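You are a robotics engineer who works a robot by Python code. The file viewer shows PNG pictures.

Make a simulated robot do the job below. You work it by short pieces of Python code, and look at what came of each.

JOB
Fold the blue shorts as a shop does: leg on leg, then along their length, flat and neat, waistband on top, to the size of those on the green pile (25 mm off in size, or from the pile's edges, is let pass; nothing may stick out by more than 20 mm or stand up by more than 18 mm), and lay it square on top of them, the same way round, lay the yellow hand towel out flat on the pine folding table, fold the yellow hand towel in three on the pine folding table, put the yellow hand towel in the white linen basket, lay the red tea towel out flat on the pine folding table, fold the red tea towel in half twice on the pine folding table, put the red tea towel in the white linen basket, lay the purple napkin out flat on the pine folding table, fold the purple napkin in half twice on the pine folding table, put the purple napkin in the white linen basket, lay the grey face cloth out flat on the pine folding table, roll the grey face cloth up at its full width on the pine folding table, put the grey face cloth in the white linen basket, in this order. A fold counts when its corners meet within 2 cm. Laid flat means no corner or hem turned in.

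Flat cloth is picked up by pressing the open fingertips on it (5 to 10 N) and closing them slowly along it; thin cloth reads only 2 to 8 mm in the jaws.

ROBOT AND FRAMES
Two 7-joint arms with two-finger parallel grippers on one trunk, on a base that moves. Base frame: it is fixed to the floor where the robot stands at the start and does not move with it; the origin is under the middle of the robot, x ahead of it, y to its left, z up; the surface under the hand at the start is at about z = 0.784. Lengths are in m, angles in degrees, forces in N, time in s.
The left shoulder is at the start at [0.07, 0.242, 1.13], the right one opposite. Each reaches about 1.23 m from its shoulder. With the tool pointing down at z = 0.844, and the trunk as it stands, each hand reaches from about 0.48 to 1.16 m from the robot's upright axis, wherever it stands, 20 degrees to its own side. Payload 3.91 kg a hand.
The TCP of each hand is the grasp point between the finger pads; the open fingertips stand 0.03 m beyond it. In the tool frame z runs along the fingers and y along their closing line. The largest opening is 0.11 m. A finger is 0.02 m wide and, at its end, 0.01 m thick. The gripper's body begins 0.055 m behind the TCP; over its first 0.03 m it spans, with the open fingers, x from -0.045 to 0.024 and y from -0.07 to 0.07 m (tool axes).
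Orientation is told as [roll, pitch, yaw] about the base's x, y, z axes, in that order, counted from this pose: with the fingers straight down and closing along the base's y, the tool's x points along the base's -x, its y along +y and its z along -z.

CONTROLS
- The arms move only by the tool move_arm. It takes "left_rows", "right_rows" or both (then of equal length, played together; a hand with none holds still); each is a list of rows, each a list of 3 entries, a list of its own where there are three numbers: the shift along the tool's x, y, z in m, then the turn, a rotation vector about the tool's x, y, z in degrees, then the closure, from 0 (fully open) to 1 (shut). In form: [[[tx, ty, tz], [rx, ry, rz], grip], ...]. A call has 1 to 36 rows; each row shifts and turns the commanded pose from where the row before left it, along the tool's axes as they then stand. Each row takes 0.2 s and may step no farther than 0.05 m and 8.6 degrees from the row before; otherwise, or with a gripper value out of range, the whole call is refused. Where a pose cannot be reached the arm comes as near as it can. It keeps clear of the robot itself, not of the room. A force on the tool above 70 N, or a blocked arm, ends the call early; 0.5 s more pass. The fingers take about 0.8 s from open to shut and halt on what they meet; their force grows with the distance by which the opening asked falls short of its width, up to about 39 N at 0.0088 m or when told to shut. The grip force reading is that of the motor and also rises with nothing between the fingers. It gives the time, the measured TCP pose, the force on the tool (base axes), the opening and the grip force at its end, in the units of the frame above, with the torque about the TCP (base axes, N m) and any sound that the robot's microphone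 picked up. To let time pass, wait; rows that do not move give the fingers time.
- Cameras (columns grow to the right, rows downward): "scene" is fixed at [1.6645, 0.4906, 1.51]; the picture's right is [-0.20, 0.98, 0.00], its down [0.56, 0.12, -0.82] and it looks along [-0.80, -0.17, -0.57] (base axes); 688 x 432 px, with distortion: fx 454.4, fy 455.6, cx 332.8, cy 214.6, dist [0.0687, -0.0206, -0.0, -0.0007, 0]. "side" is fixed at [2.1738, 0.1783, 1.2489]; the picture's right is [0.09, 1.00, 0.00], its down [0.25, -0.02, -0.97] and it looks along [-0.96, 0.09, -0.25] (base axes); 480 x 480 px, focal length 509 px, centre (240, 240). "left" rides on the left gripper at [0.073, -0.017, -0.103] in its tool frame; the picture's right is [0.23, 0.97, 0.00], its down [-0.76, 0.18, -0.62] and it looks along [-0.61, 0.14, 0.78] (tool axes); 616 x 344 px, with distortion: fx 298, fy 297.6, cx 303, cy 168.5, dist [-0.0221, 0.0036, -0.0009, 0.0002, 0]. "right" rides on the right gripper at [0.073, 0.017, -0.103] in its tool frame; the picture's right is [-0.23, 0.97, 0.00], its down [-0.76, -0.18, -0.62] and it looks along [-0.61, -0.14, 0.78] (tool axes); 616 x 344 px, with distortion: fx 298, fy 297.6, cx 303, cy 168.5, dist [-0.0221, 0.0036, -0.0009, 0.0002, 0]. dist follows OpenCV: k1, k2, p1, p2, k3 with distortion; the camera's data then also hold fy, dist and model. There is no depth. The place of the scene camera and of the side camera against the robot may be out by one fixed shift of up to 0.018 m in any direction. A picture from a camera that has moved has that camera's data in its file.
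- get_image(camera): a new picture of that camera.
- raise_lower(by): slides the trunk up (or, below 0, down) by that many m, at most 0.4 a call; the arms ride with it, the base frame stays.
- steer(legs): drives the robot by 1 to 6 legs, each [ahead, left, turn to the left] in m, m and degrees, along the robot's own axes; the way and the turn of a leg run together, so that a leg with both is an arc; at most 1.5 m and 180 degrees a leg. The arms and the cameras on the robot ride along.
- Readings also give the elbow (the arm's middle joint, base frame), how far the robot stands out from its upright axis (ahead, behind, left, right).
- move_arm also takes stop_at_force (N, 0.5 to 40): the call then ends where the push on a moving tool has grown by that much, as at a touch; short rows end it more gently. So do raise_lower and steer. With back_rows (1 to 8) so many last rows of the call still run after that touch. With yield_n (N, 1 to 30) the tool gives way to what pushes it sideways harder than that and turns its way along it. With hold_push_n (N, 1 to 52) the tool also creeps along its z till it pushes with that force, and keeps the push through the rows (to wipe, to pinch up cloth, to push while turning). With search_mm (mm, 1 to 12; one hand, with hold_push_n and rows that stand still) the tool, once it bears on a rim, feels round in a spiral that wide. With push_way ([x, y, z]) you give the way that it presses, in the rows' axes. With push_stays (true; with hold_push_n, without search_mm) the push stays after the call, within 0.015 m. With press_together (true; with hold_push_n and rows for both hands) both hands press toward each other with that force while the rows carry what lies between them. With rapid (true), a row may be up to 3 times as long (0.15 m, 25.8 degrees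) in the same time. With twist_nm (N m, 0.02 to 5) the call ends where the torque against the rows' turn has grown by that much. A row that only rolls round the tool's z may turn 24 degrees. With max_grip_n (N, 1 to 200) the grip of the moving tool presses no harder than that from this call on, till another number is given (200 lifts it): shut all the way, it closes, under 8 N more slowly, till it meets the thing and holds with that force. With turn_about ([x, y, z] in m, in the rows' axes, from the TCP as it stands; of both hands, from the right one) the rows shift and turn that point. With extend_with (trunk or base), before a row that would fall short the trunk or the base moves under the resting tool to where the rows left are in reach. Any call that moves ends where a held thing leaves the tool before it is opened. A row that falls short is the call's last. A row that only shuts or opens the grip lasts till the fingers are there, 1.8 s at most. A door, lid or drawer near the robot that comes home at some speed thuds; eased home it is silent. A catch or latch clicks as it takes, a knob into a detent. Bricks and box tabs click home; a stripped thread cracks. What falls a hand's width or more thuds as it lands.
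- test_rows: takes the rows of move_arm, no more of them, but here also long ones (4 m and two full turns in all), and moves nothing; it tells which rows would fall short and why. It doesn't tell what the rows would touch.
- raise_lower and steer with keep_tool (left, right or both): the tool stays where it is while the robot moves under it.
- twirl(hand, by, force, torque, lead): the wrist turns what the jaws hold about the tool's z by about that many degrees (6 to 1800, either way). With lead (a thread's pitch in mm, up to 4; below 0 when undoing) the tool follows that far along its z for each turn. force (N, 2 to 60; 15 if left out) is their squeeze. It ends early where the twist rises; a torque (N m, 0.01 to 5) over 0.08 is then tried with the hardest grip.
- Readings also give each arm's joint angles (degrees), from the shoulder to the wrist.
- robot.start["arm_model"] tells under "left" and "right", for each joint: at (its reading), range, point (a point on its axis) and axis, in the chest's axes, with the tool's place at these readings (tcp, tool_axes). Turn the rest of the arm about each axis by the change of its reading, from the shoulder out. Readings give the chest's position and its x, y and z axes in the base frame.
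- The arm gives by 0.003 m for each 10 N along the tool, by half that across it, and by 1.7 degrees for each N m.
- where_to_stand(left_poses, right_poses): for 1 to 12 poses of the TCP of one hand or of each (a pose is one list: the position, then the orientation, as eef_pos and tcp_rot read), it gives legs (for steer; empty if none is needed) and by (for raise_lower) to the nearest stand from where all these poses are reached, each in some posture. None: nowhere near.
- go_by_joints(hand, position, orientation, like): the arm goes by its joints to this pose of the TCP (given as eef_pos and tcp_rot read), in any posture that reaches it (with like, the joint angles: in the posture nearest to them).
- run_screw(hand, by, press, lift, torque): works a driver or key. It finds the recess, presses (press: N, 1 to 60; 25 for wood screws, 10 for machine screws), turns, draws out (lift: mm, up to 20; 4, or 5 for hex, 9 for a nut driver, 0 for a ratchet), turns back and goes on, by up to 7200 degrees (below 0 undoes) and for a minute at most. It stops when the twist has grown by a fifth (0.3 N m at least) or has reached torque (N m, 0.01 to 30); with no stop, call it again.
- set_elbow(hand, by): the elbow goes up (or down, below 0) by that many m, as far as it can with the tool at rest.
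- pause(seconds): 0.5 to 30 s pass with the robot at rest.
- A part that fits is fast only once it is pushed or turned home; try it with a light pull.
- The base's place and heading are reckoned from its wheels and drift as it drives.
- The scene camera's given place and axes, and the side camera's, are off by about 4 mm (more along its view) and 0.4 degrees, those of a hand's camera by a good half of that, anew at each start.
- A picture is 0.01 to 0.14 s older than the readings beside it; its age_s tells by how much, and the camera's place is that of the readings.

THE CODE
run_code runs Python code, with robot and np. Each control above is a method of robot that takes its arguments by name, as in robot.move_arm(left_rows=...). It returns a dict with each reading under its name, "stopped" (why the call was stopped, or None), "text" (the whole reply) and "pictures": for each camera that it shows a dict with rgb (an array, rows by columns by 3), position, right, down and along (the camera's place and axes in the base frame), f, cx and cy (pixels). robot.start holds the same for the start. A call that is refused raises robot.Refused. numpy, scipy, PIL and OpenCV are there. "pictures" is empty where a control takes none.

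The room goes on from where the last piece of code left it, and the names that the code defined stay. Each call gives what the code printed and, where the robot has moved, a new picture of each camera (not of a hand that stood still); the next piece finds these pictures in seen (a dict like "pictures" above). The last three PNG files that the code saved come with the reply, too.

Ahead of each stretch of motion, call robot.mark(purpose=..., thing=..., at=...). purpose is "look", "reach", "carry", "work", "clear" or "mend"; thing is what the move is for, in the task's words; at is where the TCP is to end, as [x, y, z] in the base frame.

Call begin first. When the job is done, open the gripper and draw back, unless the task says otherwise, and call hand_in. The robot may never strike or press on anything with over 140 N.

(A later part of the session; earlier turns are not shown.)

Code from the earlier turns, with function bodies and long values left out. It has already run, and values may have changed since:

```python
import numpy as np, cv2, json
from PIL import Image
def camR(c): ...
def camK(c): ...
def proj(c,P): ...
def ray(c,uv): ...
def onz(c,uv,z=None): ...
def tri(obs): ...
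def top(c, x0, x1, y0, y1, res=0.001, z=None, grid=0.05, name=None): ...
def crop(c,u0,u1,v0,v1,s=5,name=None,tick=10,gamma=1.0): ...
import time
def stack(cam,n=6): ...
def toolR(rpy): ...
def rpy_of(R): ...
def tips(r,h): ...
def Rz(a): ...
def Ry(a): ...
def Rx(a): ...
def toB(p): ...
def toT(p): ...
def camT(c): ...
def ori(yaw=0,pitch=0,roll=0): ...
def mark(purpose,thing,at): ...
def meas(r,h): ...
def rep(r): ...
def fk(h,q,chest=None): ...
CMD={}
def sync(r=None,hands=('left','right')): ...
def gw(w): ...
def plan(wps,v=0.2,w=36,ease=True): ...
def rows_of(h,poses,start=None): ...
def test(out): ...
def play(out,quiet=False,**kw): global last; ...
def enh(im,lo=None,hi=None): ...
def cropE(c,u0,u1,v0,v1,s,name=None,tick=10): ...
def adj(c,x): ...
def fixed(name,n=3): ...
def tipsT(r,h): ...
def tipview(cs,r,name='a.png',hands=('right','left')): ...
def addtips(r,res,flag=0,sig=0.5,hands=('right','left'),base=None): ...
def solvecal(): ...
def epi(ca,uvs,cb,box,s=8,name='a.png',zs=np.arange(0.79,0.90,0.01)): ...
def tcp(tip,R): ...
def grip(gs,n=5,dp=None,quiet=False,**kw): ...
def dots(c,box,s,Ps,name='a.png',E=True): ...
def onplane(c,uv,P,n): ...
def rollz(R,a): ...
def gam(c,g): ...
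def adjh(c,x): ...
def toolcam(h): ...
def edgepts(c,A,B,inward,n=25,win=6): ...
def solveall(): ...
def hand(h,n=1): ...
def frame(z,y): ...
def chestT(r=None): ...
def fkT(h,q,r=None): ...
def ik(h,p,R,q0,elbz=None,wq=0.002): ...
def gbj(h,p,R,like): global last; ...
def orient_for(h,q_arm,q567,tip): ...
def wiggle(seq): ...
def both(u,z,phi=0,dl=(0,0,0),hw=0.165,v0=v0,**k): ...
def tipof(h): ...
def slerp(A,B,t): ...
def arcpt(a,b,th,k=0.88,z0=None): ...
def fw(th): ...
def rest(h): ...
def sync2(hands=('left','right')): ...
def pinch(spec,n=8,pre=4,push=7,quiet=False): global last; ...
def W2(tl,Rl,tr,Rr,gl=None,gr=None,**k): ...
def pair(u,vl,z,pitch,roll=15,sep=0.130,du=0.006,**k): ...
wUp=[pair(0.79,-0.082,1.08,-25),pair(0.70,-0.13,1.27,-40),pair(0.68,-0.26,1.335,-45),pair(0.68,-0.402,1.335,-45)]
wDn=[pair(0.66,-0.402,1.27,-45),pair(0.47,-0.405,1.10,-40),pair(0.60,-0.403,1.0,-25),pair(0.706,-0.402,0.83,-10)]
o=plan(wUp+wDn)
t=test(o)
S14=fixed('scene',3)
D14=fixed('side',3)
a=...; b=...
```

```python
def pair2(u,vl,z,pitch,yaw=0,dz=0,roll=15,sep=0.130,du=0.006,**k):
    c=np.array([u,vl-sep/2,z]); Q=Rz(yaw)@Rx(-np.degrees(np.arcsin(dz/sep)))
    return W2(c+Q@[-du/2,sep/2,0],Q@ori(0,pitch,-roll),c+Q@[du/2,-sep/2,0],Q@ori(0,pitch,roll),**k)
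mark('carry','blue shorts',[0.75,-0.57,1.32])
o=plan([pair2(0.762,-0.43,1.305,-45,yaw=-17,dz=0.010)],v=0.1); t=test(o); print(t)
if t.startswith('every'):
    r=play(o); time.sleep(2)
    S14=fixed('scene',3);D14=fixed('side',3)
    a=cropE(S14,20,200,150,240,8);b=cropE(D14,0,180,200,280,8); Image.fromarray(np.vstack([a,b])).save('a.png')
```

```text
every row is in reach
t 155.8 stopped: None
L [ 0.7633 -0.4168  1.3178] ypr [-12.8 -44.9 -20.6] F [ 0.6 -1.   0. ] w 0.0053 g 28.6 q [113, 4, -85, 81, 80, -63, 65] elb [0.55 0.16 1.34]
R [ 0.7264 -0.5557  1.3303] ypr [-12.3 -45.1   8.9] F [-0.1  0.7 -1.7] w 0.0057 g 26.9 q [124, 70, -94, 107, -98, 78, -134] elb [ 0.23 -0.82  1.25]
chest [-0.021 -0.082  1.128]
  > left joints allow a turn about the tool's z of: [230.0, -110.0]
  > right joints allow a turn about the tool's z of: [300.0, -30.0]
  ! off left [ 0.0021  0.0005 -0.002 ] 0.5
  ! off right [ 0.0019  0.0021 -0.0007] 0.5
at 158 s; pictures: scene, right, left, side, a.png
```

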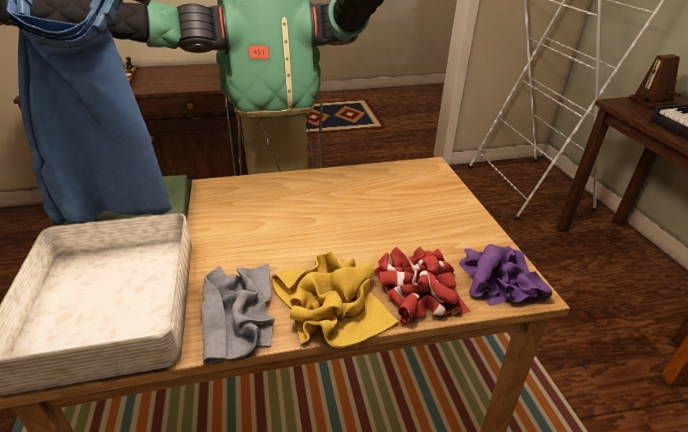

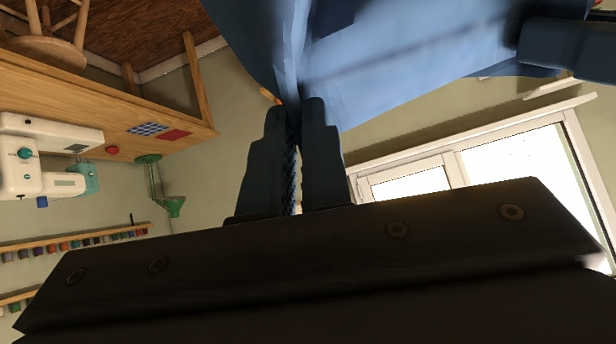

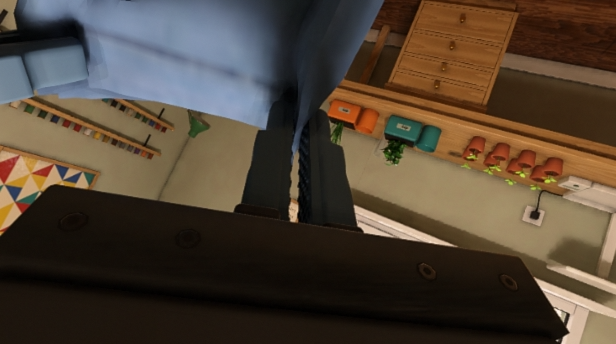

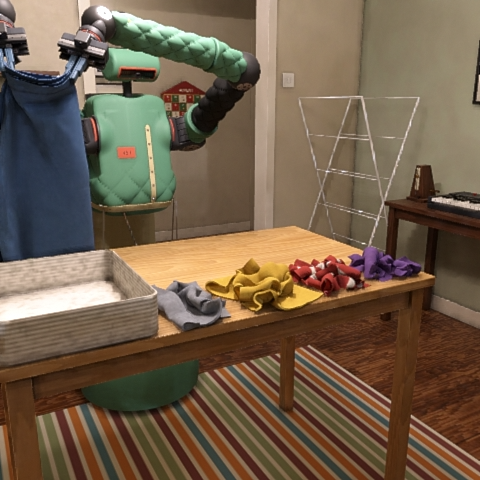

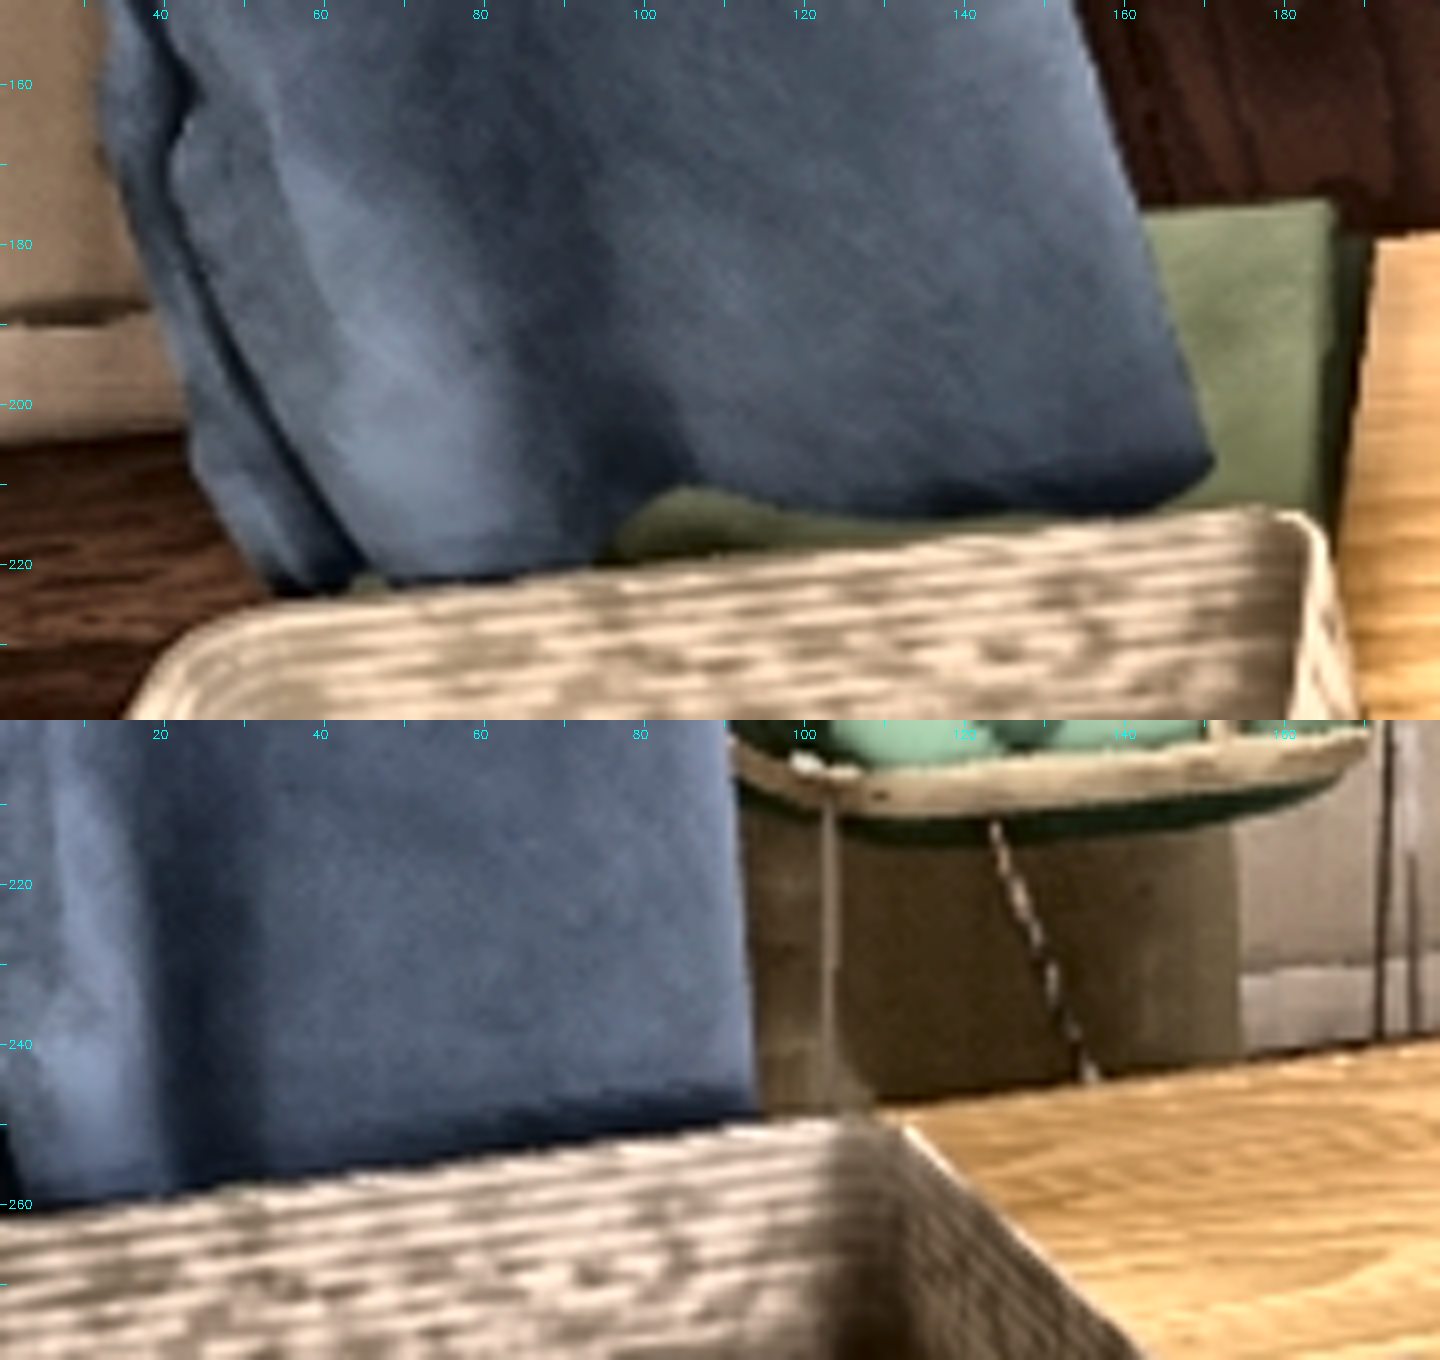

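```python
mark('work','blue shorts',[0.50,-0.54,1.19])
w=[pair2(0.74,-0.433,1.275,-45,yaw=-16,dz=0.010),pair2(0.68,-0.43,1.245,-42,yaw=-11,dz=0.008),pair2(0.58,-0.418,1.205,-36,yaw=-4,dz=0.004),pair2(0.50,-0.410,1.175,-30,yaw=0,dz=0.002)]
o=plan(w,v=0.1); t=test(o); print(t)
if t.startswith('every'):
    r=play(o); time.sleep(1)
    S14=fixed('scene',3);D14=fixed('side',3)
    a=cropE(S14,20,200,130,240,8);b=cropE(D14,0,180,200,270,8); Image.fromarray(np.vstack([a,b])).save('a.png')
```

```text
every row is in reach
t 162.1 stopped: None
L [ 0.4839 -0.4018  1.1981] ypr [  0.5 -30.  -15.8] F [-0.2 -0.1 -2.3] w 0.0053 g 28.6 q [118, 1, -86, 110, 85, -80, 110] elb [0.53 0.14 1.38]
R [ 0.4881 -0.5462  1.2008] ypr [  0.7 -30.1  14.2] F [-0.3 -0.4 -0.6] w 0.0054 g 26.5 q [121, 93, -88, 131, -76, 84, -143] elb [ 0.06 -0.86  1.13]
chest [-0.025 -0.084  1.126]
  > left joints allow a turn about the tool's z of: [280.0, -60.0]
  > right joints allow a turn about the tool's z of: [310.0, -20.0]
at 162 s; pictures: scene, right, left, side, a.png
```

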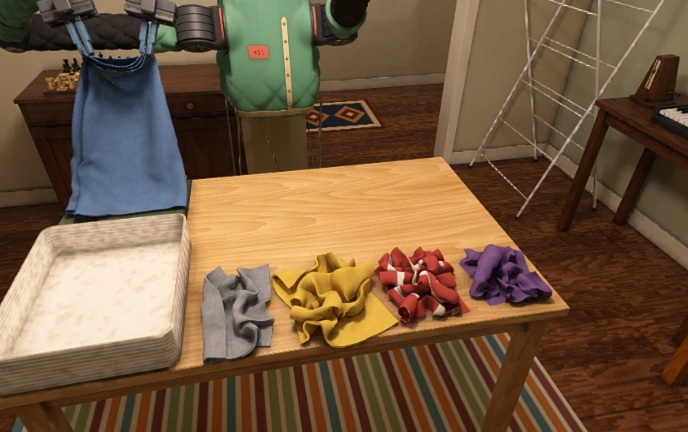

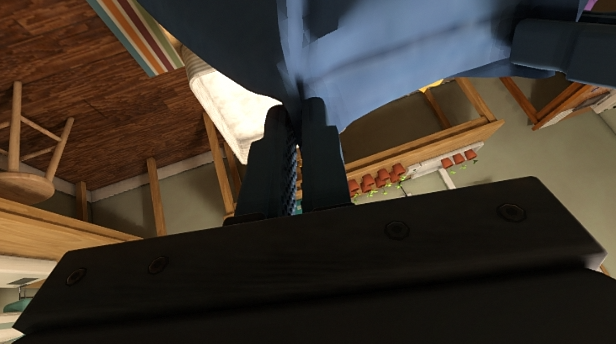

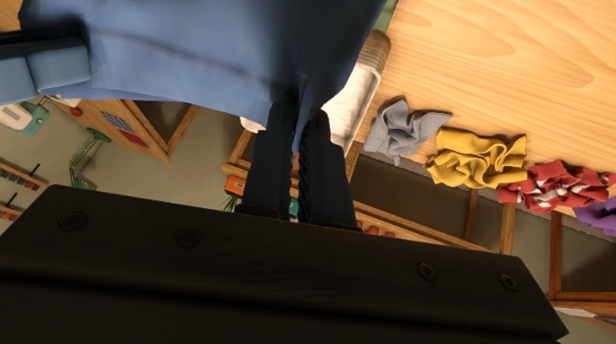

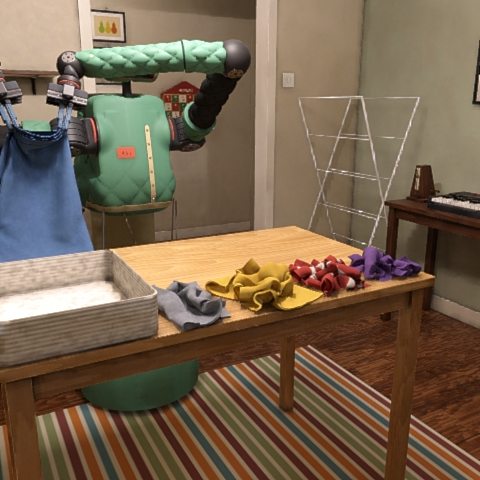

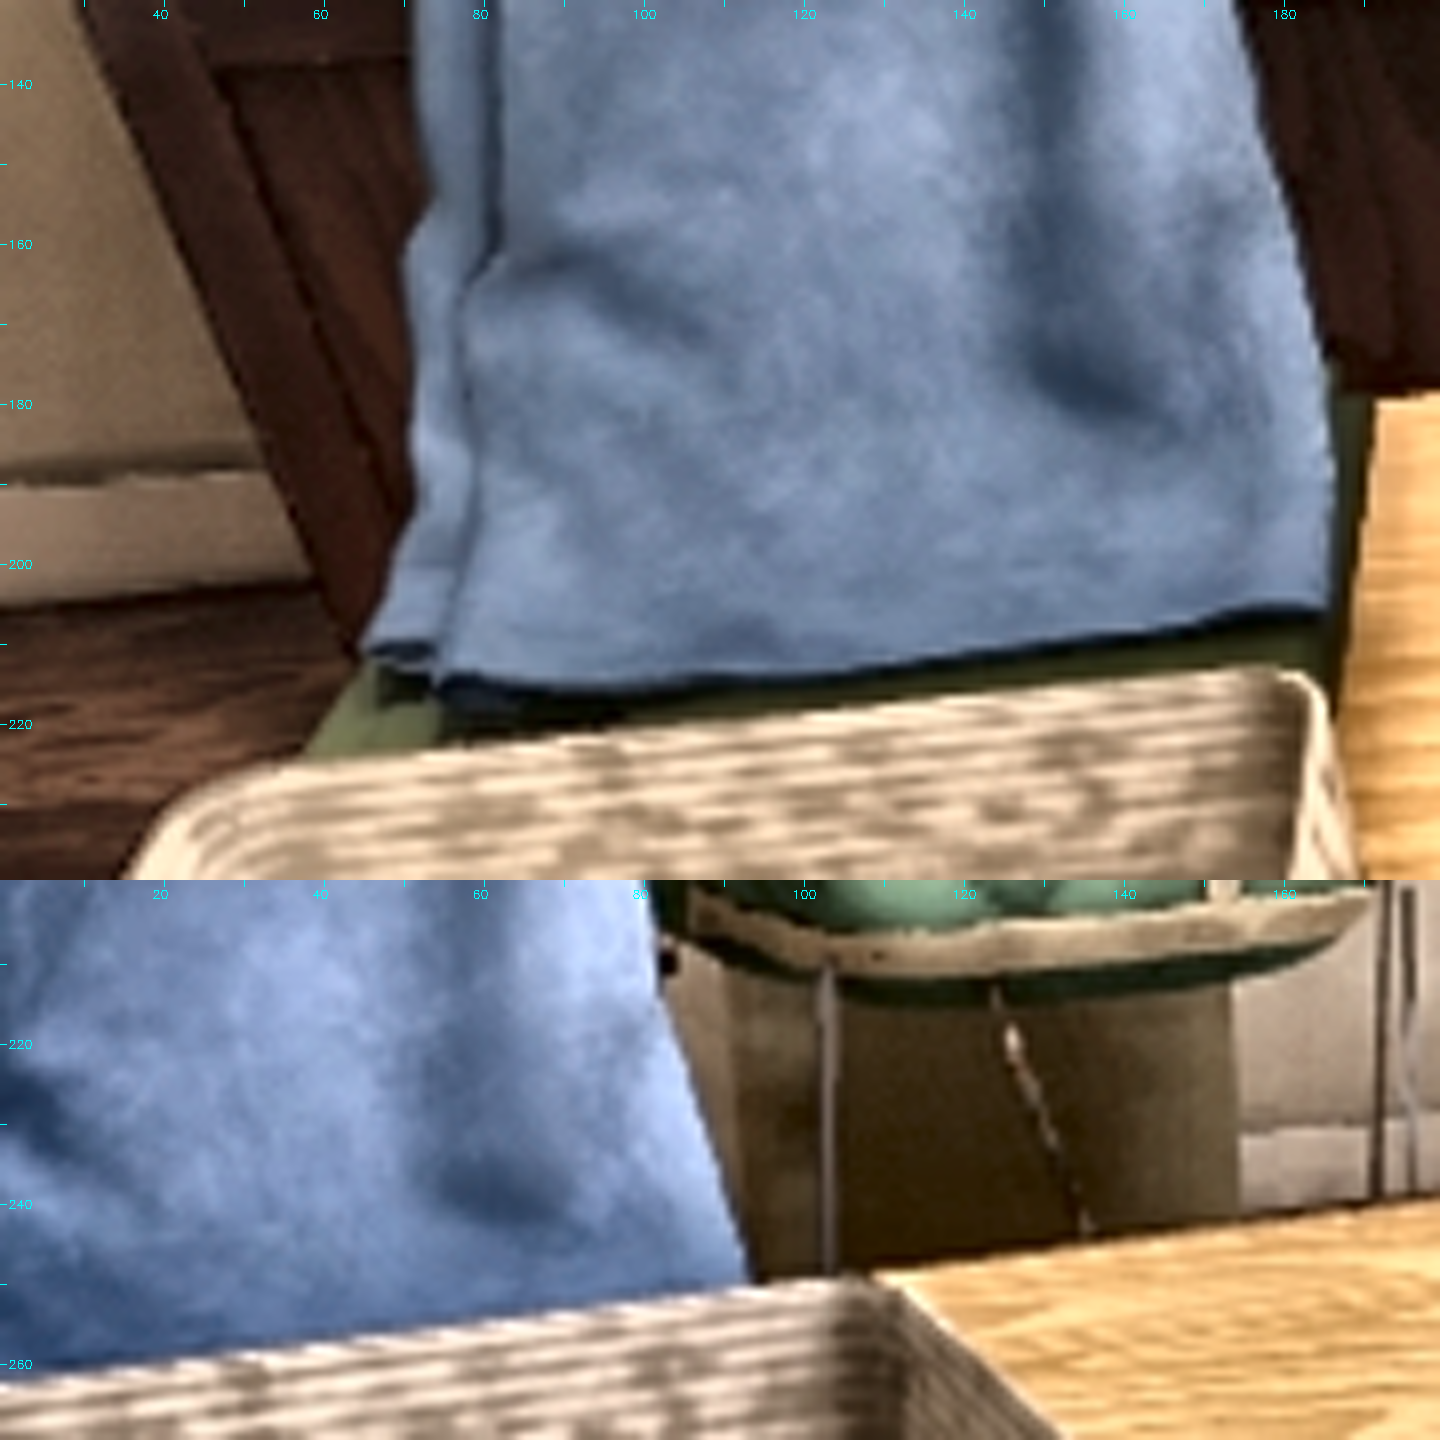

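```python
for z in(0.82,0.826): print(z,onz(S14,[(185.5,205.5),(130,213),(75,213.5),(65.5,210.5)],z).round(3).tolist())
print(onz(S14,[(180,207.5),(130,215),(68,217)],0.812).round(3))
top(S14,0.42,0.80,-0.72,-0.32,res=0.0005,z=0.822,grid=0.02,name='a.png')
```

```text
0.82 [[0.647, -0.368, 0.82], [0.658, -0.505, 0.82], [0.636, -0.64, 0.82], [0.618, -0.668, 0.82]]
0.826 [[0.657, -0.366, 0.826], [0.668, -0.502, 0.826], [0.646, -0.636, 0.826], [0.627, -0.663, 0.826]]
[[ 0.642 -0.384  0.812]
 [ 0.656 -0.507  0.812]
 [ 0.637 -0.659  0.812]]
at 162 s; pictures: a.png
```

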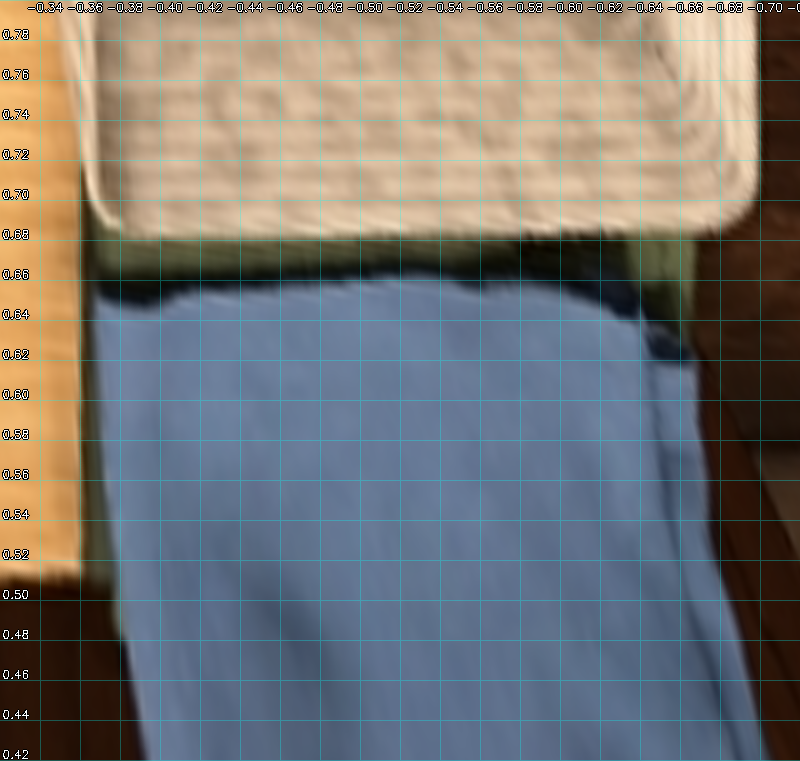

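```python
mark('work','blue shorts',[0.705,-0.54,0.865])
w=[pair2(0.468,-0.415,1.125,-28),pair2(0.475,-0.416,1.085,-26),pair2(0.55,-0.413,1.045,-20),pair2(0.625,-0.409,0.99,-14),pair2(0.68,-0.405,0.915,-10),pair2(0.704,-0.404,0.845,-8)]
o=plan(w,v=0.12); t=test(o); print(t)
if t.startswith('every'):
    r=play(o); time.sleep(1)
    S14=fixed('scene',3);D14=fixed('side',3)
    a=cropE(S14,20,200,130,240,8);b=cropE(D14,0,180,200,270,8); Image.fromarray(np.vstack([a,b])).save('a.png')
```

```text
every row is in reach
t 166.8 stopped: None
L [ 0.6986 -0.3951  0.8702] ypr [ -0.   -8.2 -14.5] F [ 0.9 -1.4 -0.5] w 0.0053 g 28.9 q [91, 2, -100, 87, 85, -65, 86] elb [0.59 0.15 1.13]
R [ 0.7051 -0.5408  0.8733] ypr [ 0.4 -8.3 14.9] F [0.8 1.8 0.2] w 0.0054 g 27.2 q [102, 72, -113, 106, -80, 64, -151] elb [ 0.25 -0.82  1.15]
chest [-0.023 -0.083  1.127]
  > left joints allow a turn about the tool's z of: [250.0, -110.0]
  > right joints allow a turn about the tool's z of: [320.0, -20.0]
  ! off left [ 0.0017  0.0011 -0.0035] 0.5
at 167 s; pictures: scene, right, left, side, a.png
```

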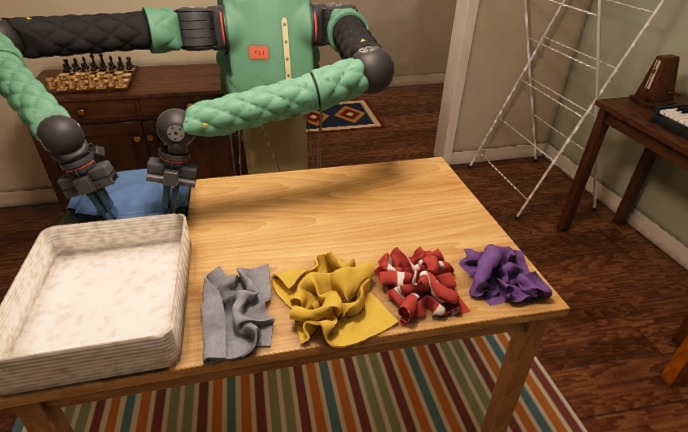

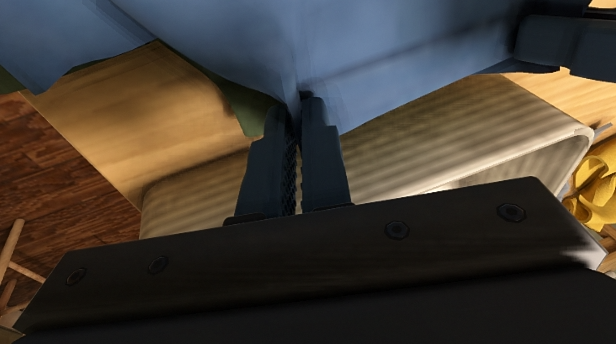

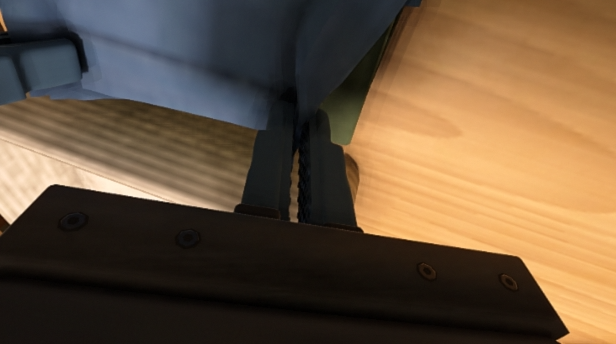

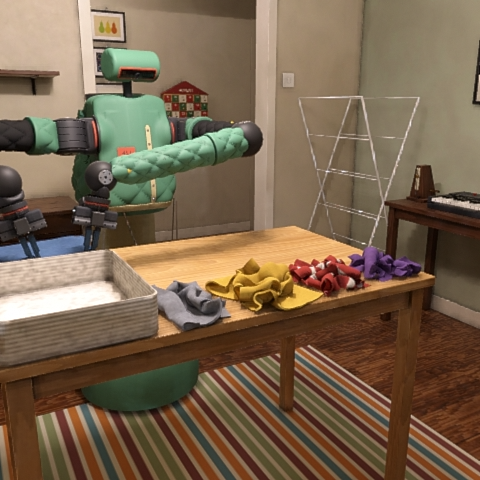

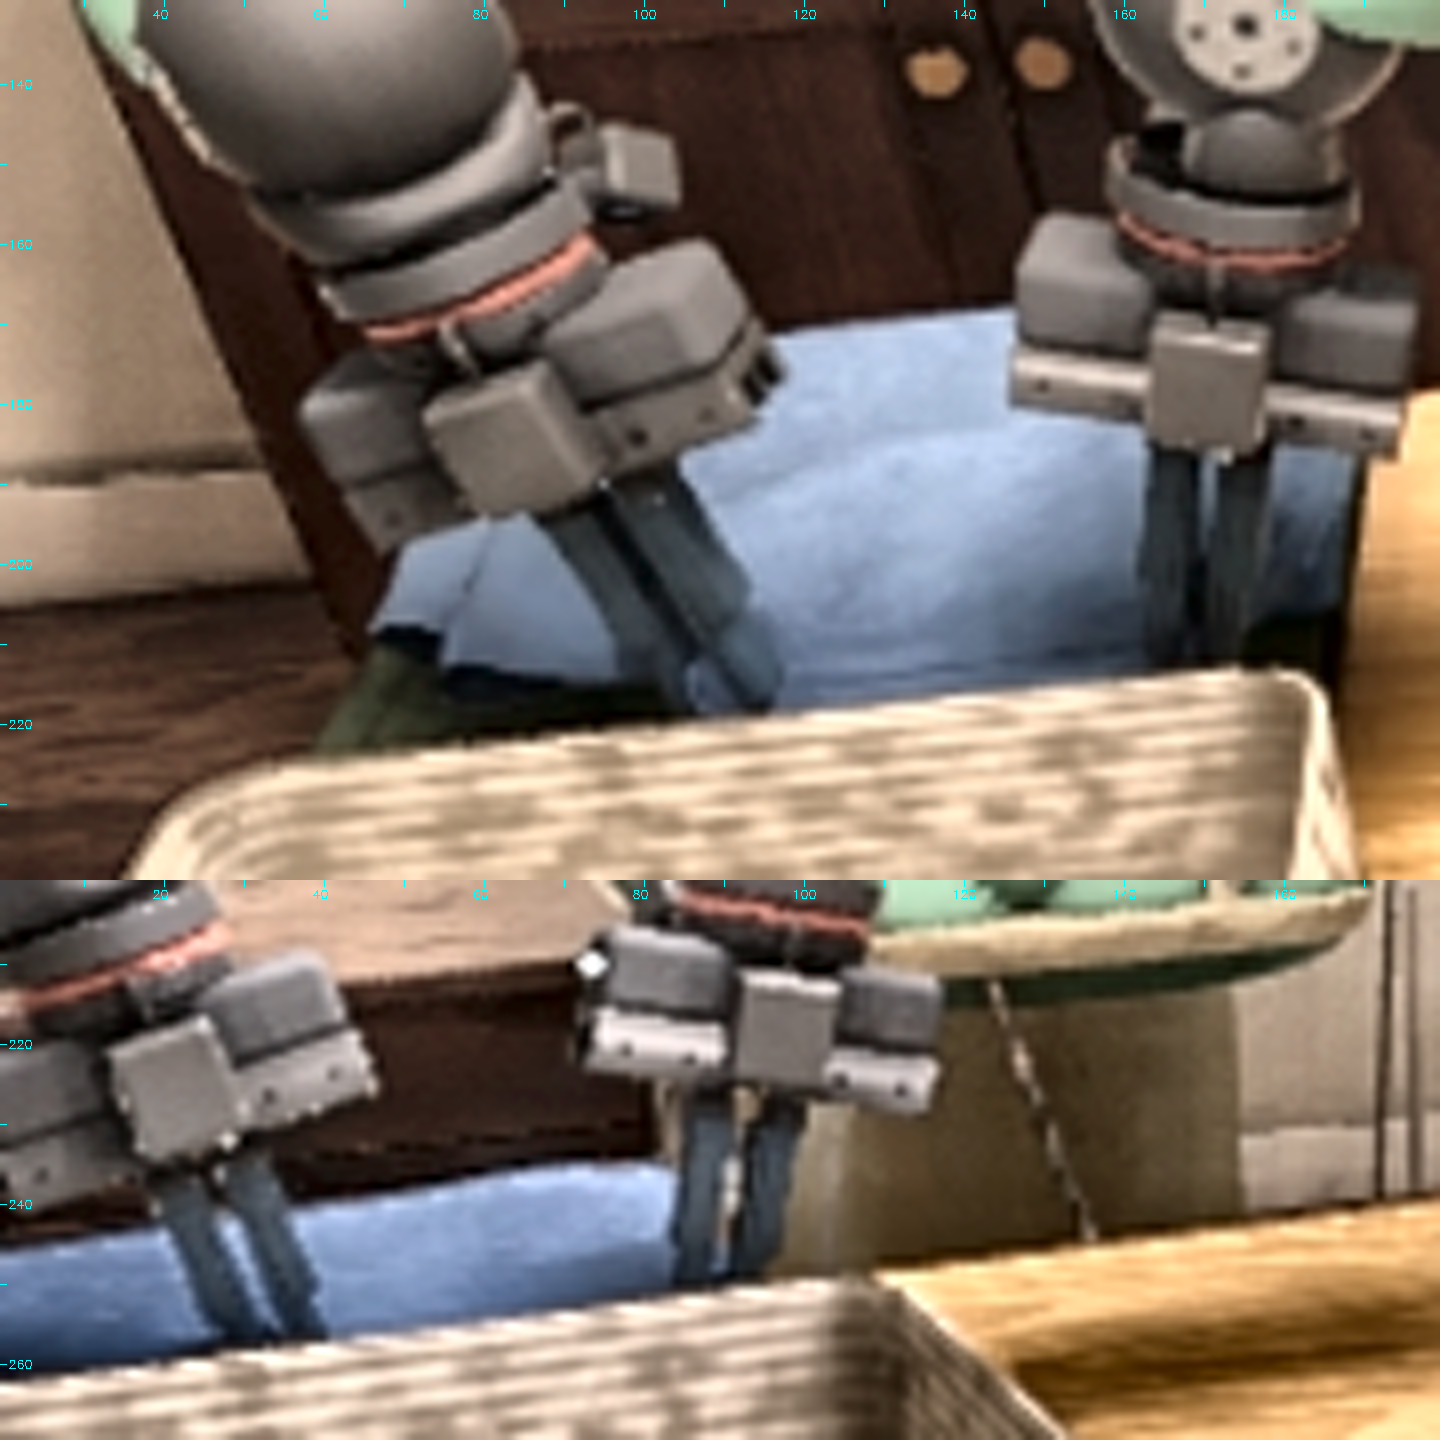

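```python
r=play(plan([pair2(0.708,-0.403,0.824,-8)],v=0.06),quiet=True)
tl=tipof('left');tr=tipof('right');Rl=CMD['left'][1];Rr=CMD['right'][1]
mark('clear','blue shorts',[0.45,-0.60,1.02])
w=[W2(tl+[0,0.019,0.004],Rl,tr+[0,-0.019,0.004],Rr,gw(0.046),gw(0.046),n=4),
   W2(tl+[-0.005,0.035,0.06],Rl,tr+[-0.005,-0.035,0.06],Rr,v=0.12),
   W2([0.58,-0.28,0.98],ori(-60,0,0),[0.44,-0.57,0.98],ori(0,5,0),gw(0.11),gw(0.11))]
r=play(plan(w))
time.sleep(1)
S15=fixed('scene',3);D15=fixed('side',3);L15=hand('left',2);R15=hand('right',2)
a=cropE(S15,40,200,150,230,8);b=cropE(D15,0,160,220,270,8); Image.fromarray(np.vstack([a,b])).save('a.png')
a=top(R15,0.42,0.80,-0.72,-0.32,res=0.0005,z=0.825,grid=0.02);b=top(L15,0.42,0.80,-0.72,-0.32,res=0.0005,z=0.825,grid=0.02); Image.fromarray(np.hstack([b,a])).save('b.png')
```

```text
! off left [-0.0002  0.0017  0.0026] 0.4
  ! off right [0.0004 0.0017 0.0018] 0.6
t 171.4 stopped: None
L [ 0.5808 -0.2793  1.0088] ypr [-59.7   0.4   0.3] F [ 0.2  0.  -0.5] w 0.11 g 0.1 q [102, 10, -94, 105, 101, -85, 34] elb [0.58 0.22 1.23]
R [ 0.4429 -0.5704  1.0097] ypr [ 0.1  4.8 -0.1] F [ 0.1 -0.3 -0.1] w 0.1098 g 0.0 q [116, 92, -106, 133, -80, 102, -138] elb [ 0.07 -0.86  1.12]
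chest [-0.023 -0.082  1.125]
  > left joints allow a turn about the tool's z of: [200.0, -140.0]
  > right joints allow a turn about the tool's z of: [310.0, -30.0]
at 171 s; pictures: scene, right, left, side, a.png, b.png
```

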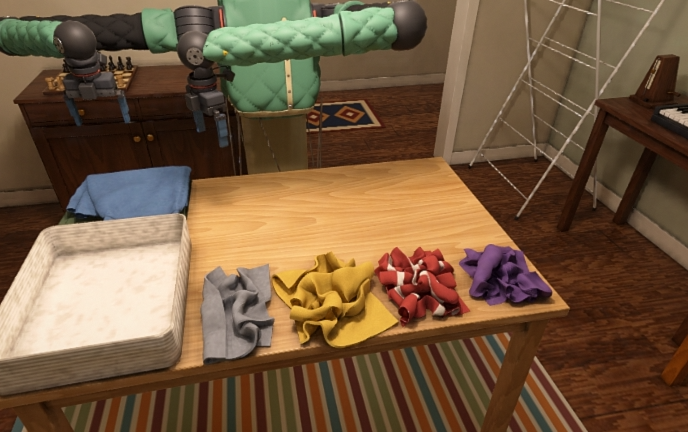

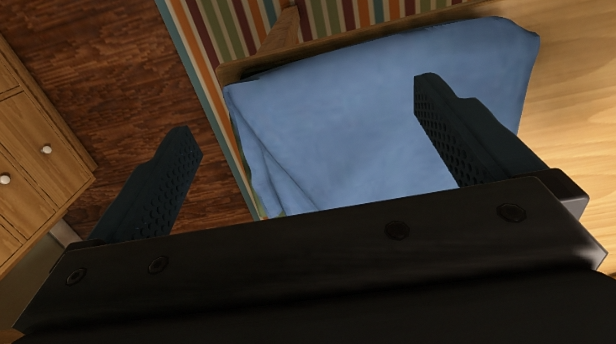

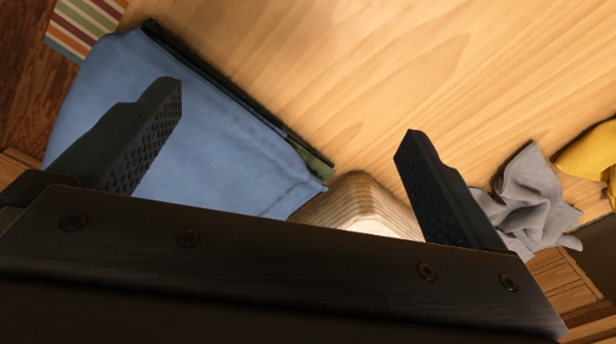

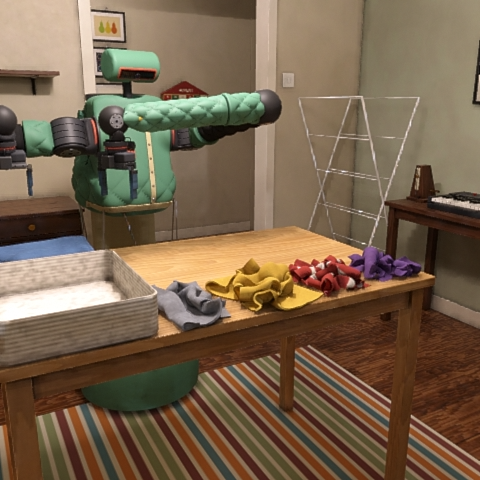

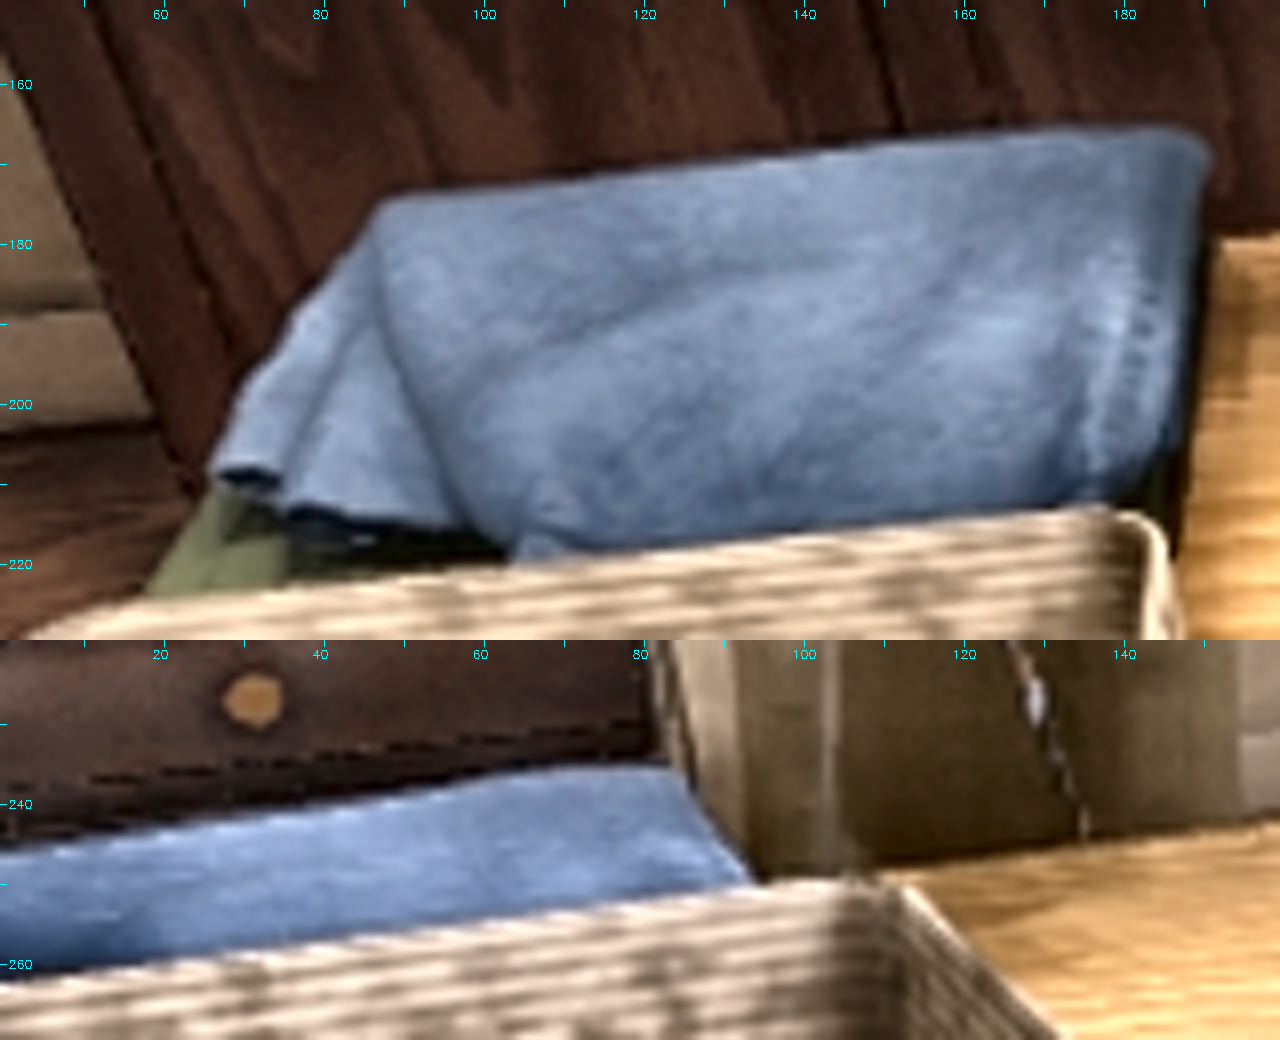

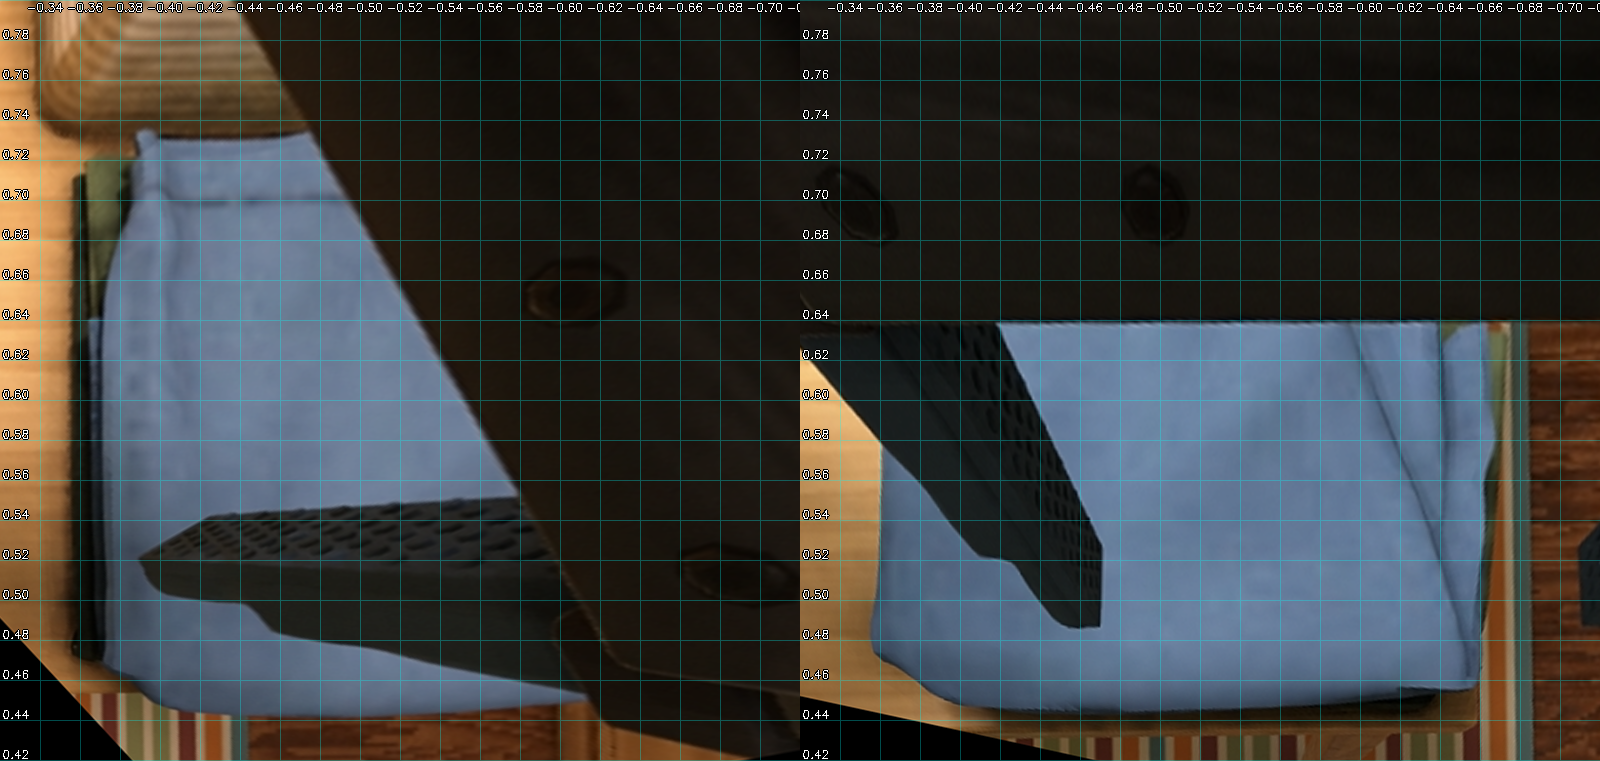

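```python
def isblue(c):
    f=c['rgb'].astype(float); return (f[...,2]-f[...,0])/(f.sum(-1)+30)
def silh(c,v,us,zs):
    U,Z=np.meshgrid(us,zs); uv=proj(c,np.stack([U,np.full_like(U,v),Z],-1)).astype(np.float32); uv=np.nan_to_num(uv,nan=-10)
    return cv2.remap(np.ascontiguousarray(c['rgb']),uv[...,0],uv[...,1],cv2.INTER_CUBIC)
def section(cs,vs,u0=0.42,u1=0.56,z0=0.79,z1=0.88,res=0.0005,name='a.png'):
    us=np.arange(u0,u1,res); zs=np.arange(z1,z0,-res); rows=[]
    for v in vs:
        row=[]
        for c in cs:
            im=silh(c,v,us,zs); ov=im.copy()
            for u in np.arange(np.ceil(u0*100)/100,u1,0.01): q=int(round((u-u0)/res)); cv2.line(ov,(q,0),(q,999),(255,255,0),1)
            for z in np.arange(np.ceil(z0*100)/100,z1,0.01): q=int(round((z1-z)/res)); cv2.line(ov,(0,q),(2000,q),(255,255,0),1)
            im=cv2.addWeighted(ov,.3,im,.7,0)
            for u in np.arange(np.ceil(u0*50)/50,u1,0.02): cv2.putText(im,'%d'%round(u*100),(int((u-u0)/res)-7,10),0,0.35,(255,255,255),1)
            for z in np.arange(np.ceil(z0*50)/50,z1,0.02): cv2.putText(im,'%d'%round(z*100),(0,int((z1-z)/res)+3),0,0.35,(255,255,255),1)
            row.append(im)
        rows.append(np.hstack(row))
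    Image.fromarray(np.vstack(rows)).save(name)
section([S15,D15,R15,L15],[-0.39,-0.43,-0.50,-0.58,-0.64])
cropE(L15,250,370,120,220,9,'b.png')
```

```text
at 171 s; pictures: a.png, b.png
```

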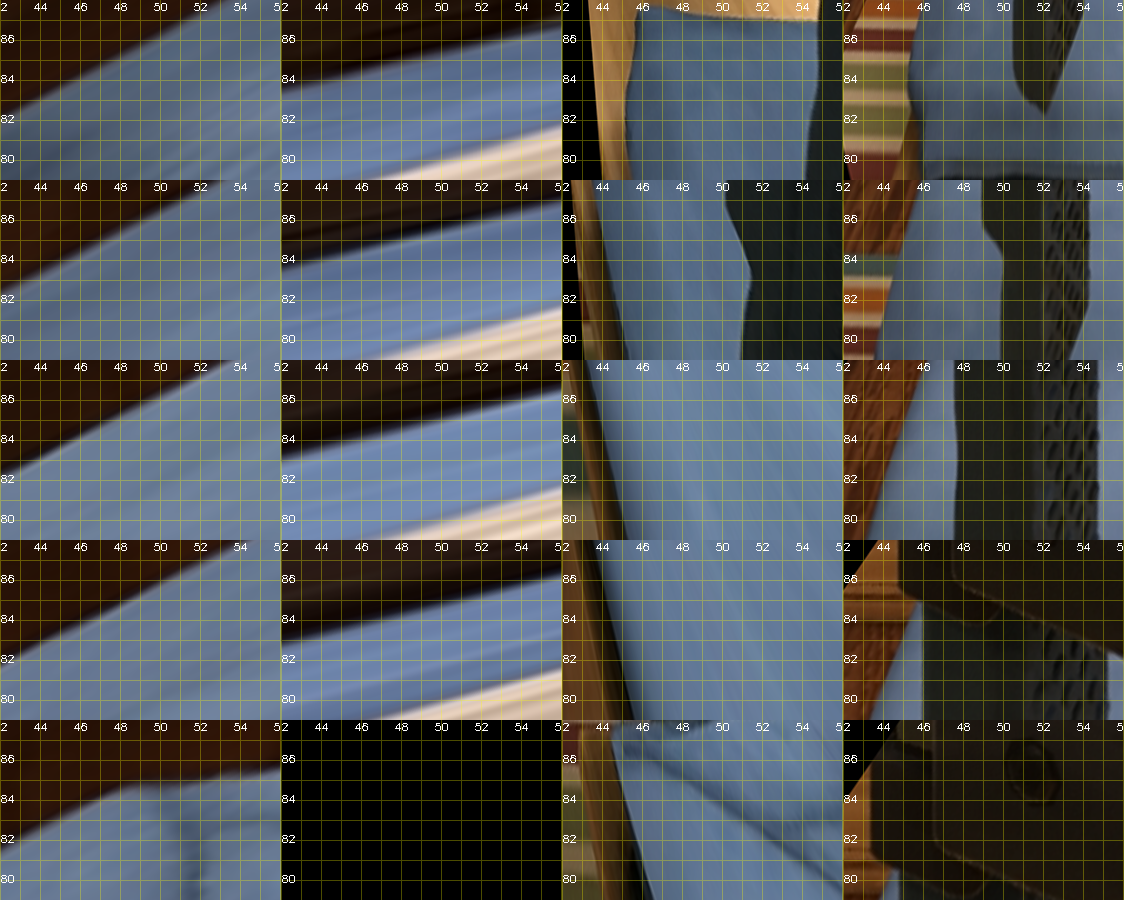

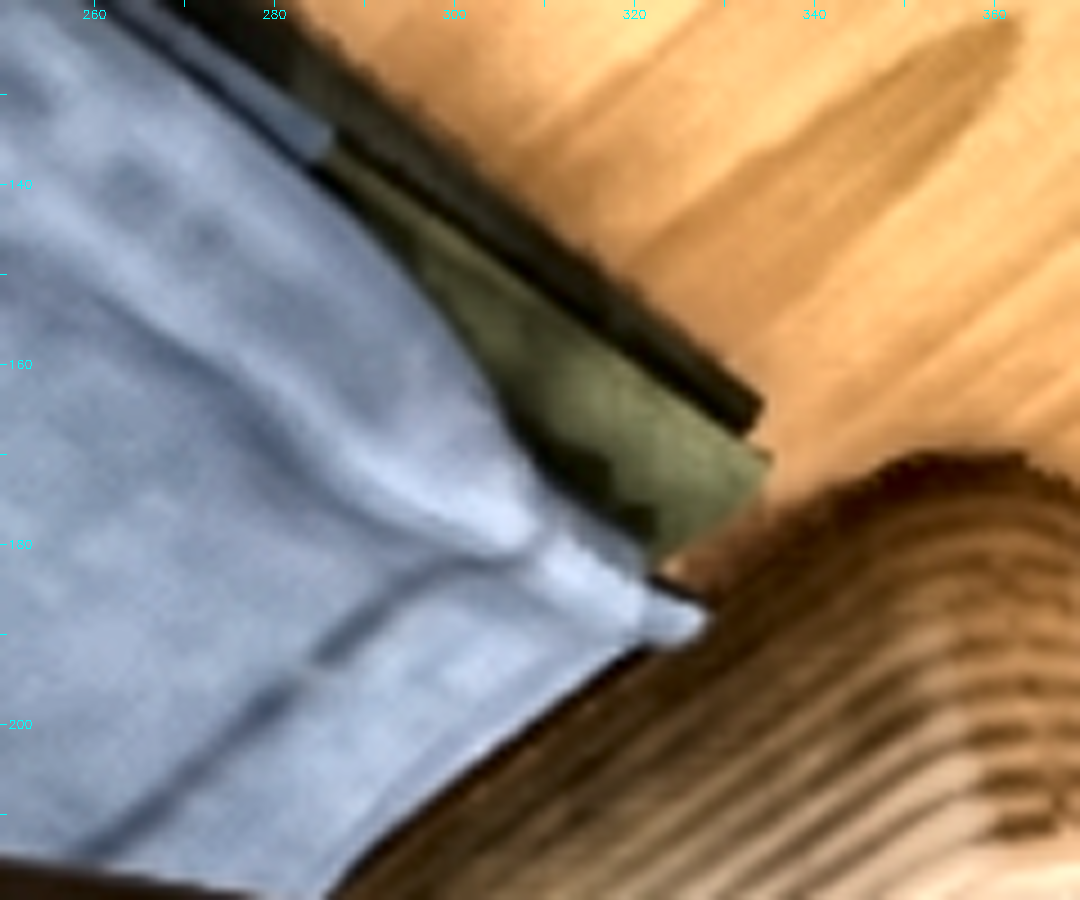

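```python
sync2()
Rl=ori(0,-8,-8);Rr=ori(0,-8,12)
mark('mend','blue shorts',[0.704,-0.545,0.853])
r=play(plan([W2([0.70,-0.392,0.865],Rl,[0.705,-0.548,0.865],Rr,gw(0.038),gw(0.042))]))
L16=hand('left',2);R16=hand('right',2)
a=top(R16,0.62,0.78,-0.68,-0.44,res=0.0003,z=0.822,grid=0.02);b=top(L16,0.62,0.78,-0.52,-0.32,res=0.0003,z=0.822,grid=0.02); Image.fromarray(np.hstack([enh(b),enh(a)])).save('a.png')
```

```text
t 174.4 stopped: None
L [ 0.6975 -0.3891  0.8928] ypr [ 0.1 -7.9 -8. ] F [-0.1 -0.3 -0.8] w 0.0379 g 0.1 q [94, 0, -101, 85, 88, -71, 86] elb [0.59 0.13 1.16]
R [ 0.703  -0.5551  0.8951] ypr [ 0.2 -8.1 11.9] F [-0.   0.4  0.5] w 0.0418 g 0.2 q [103, 72, -112, 106, -83, 67, -150] elb [ 0.25 -0.83  1.16]
chest [-0.021 -0.082  1.132]
  > left joints allow a turn about the tool's z of: [250.0, -80.0]
  > right joints allow a turn about the tool's z of: [320.0, -20.0]
  ! off left [ 0.0016 -0.0012 -0.0016] 0.1
  ! off right [ 0.0021 -0.0008  0.001 ] 0.2
at 174 s; pictures: scene, right, left, side, a.png
```

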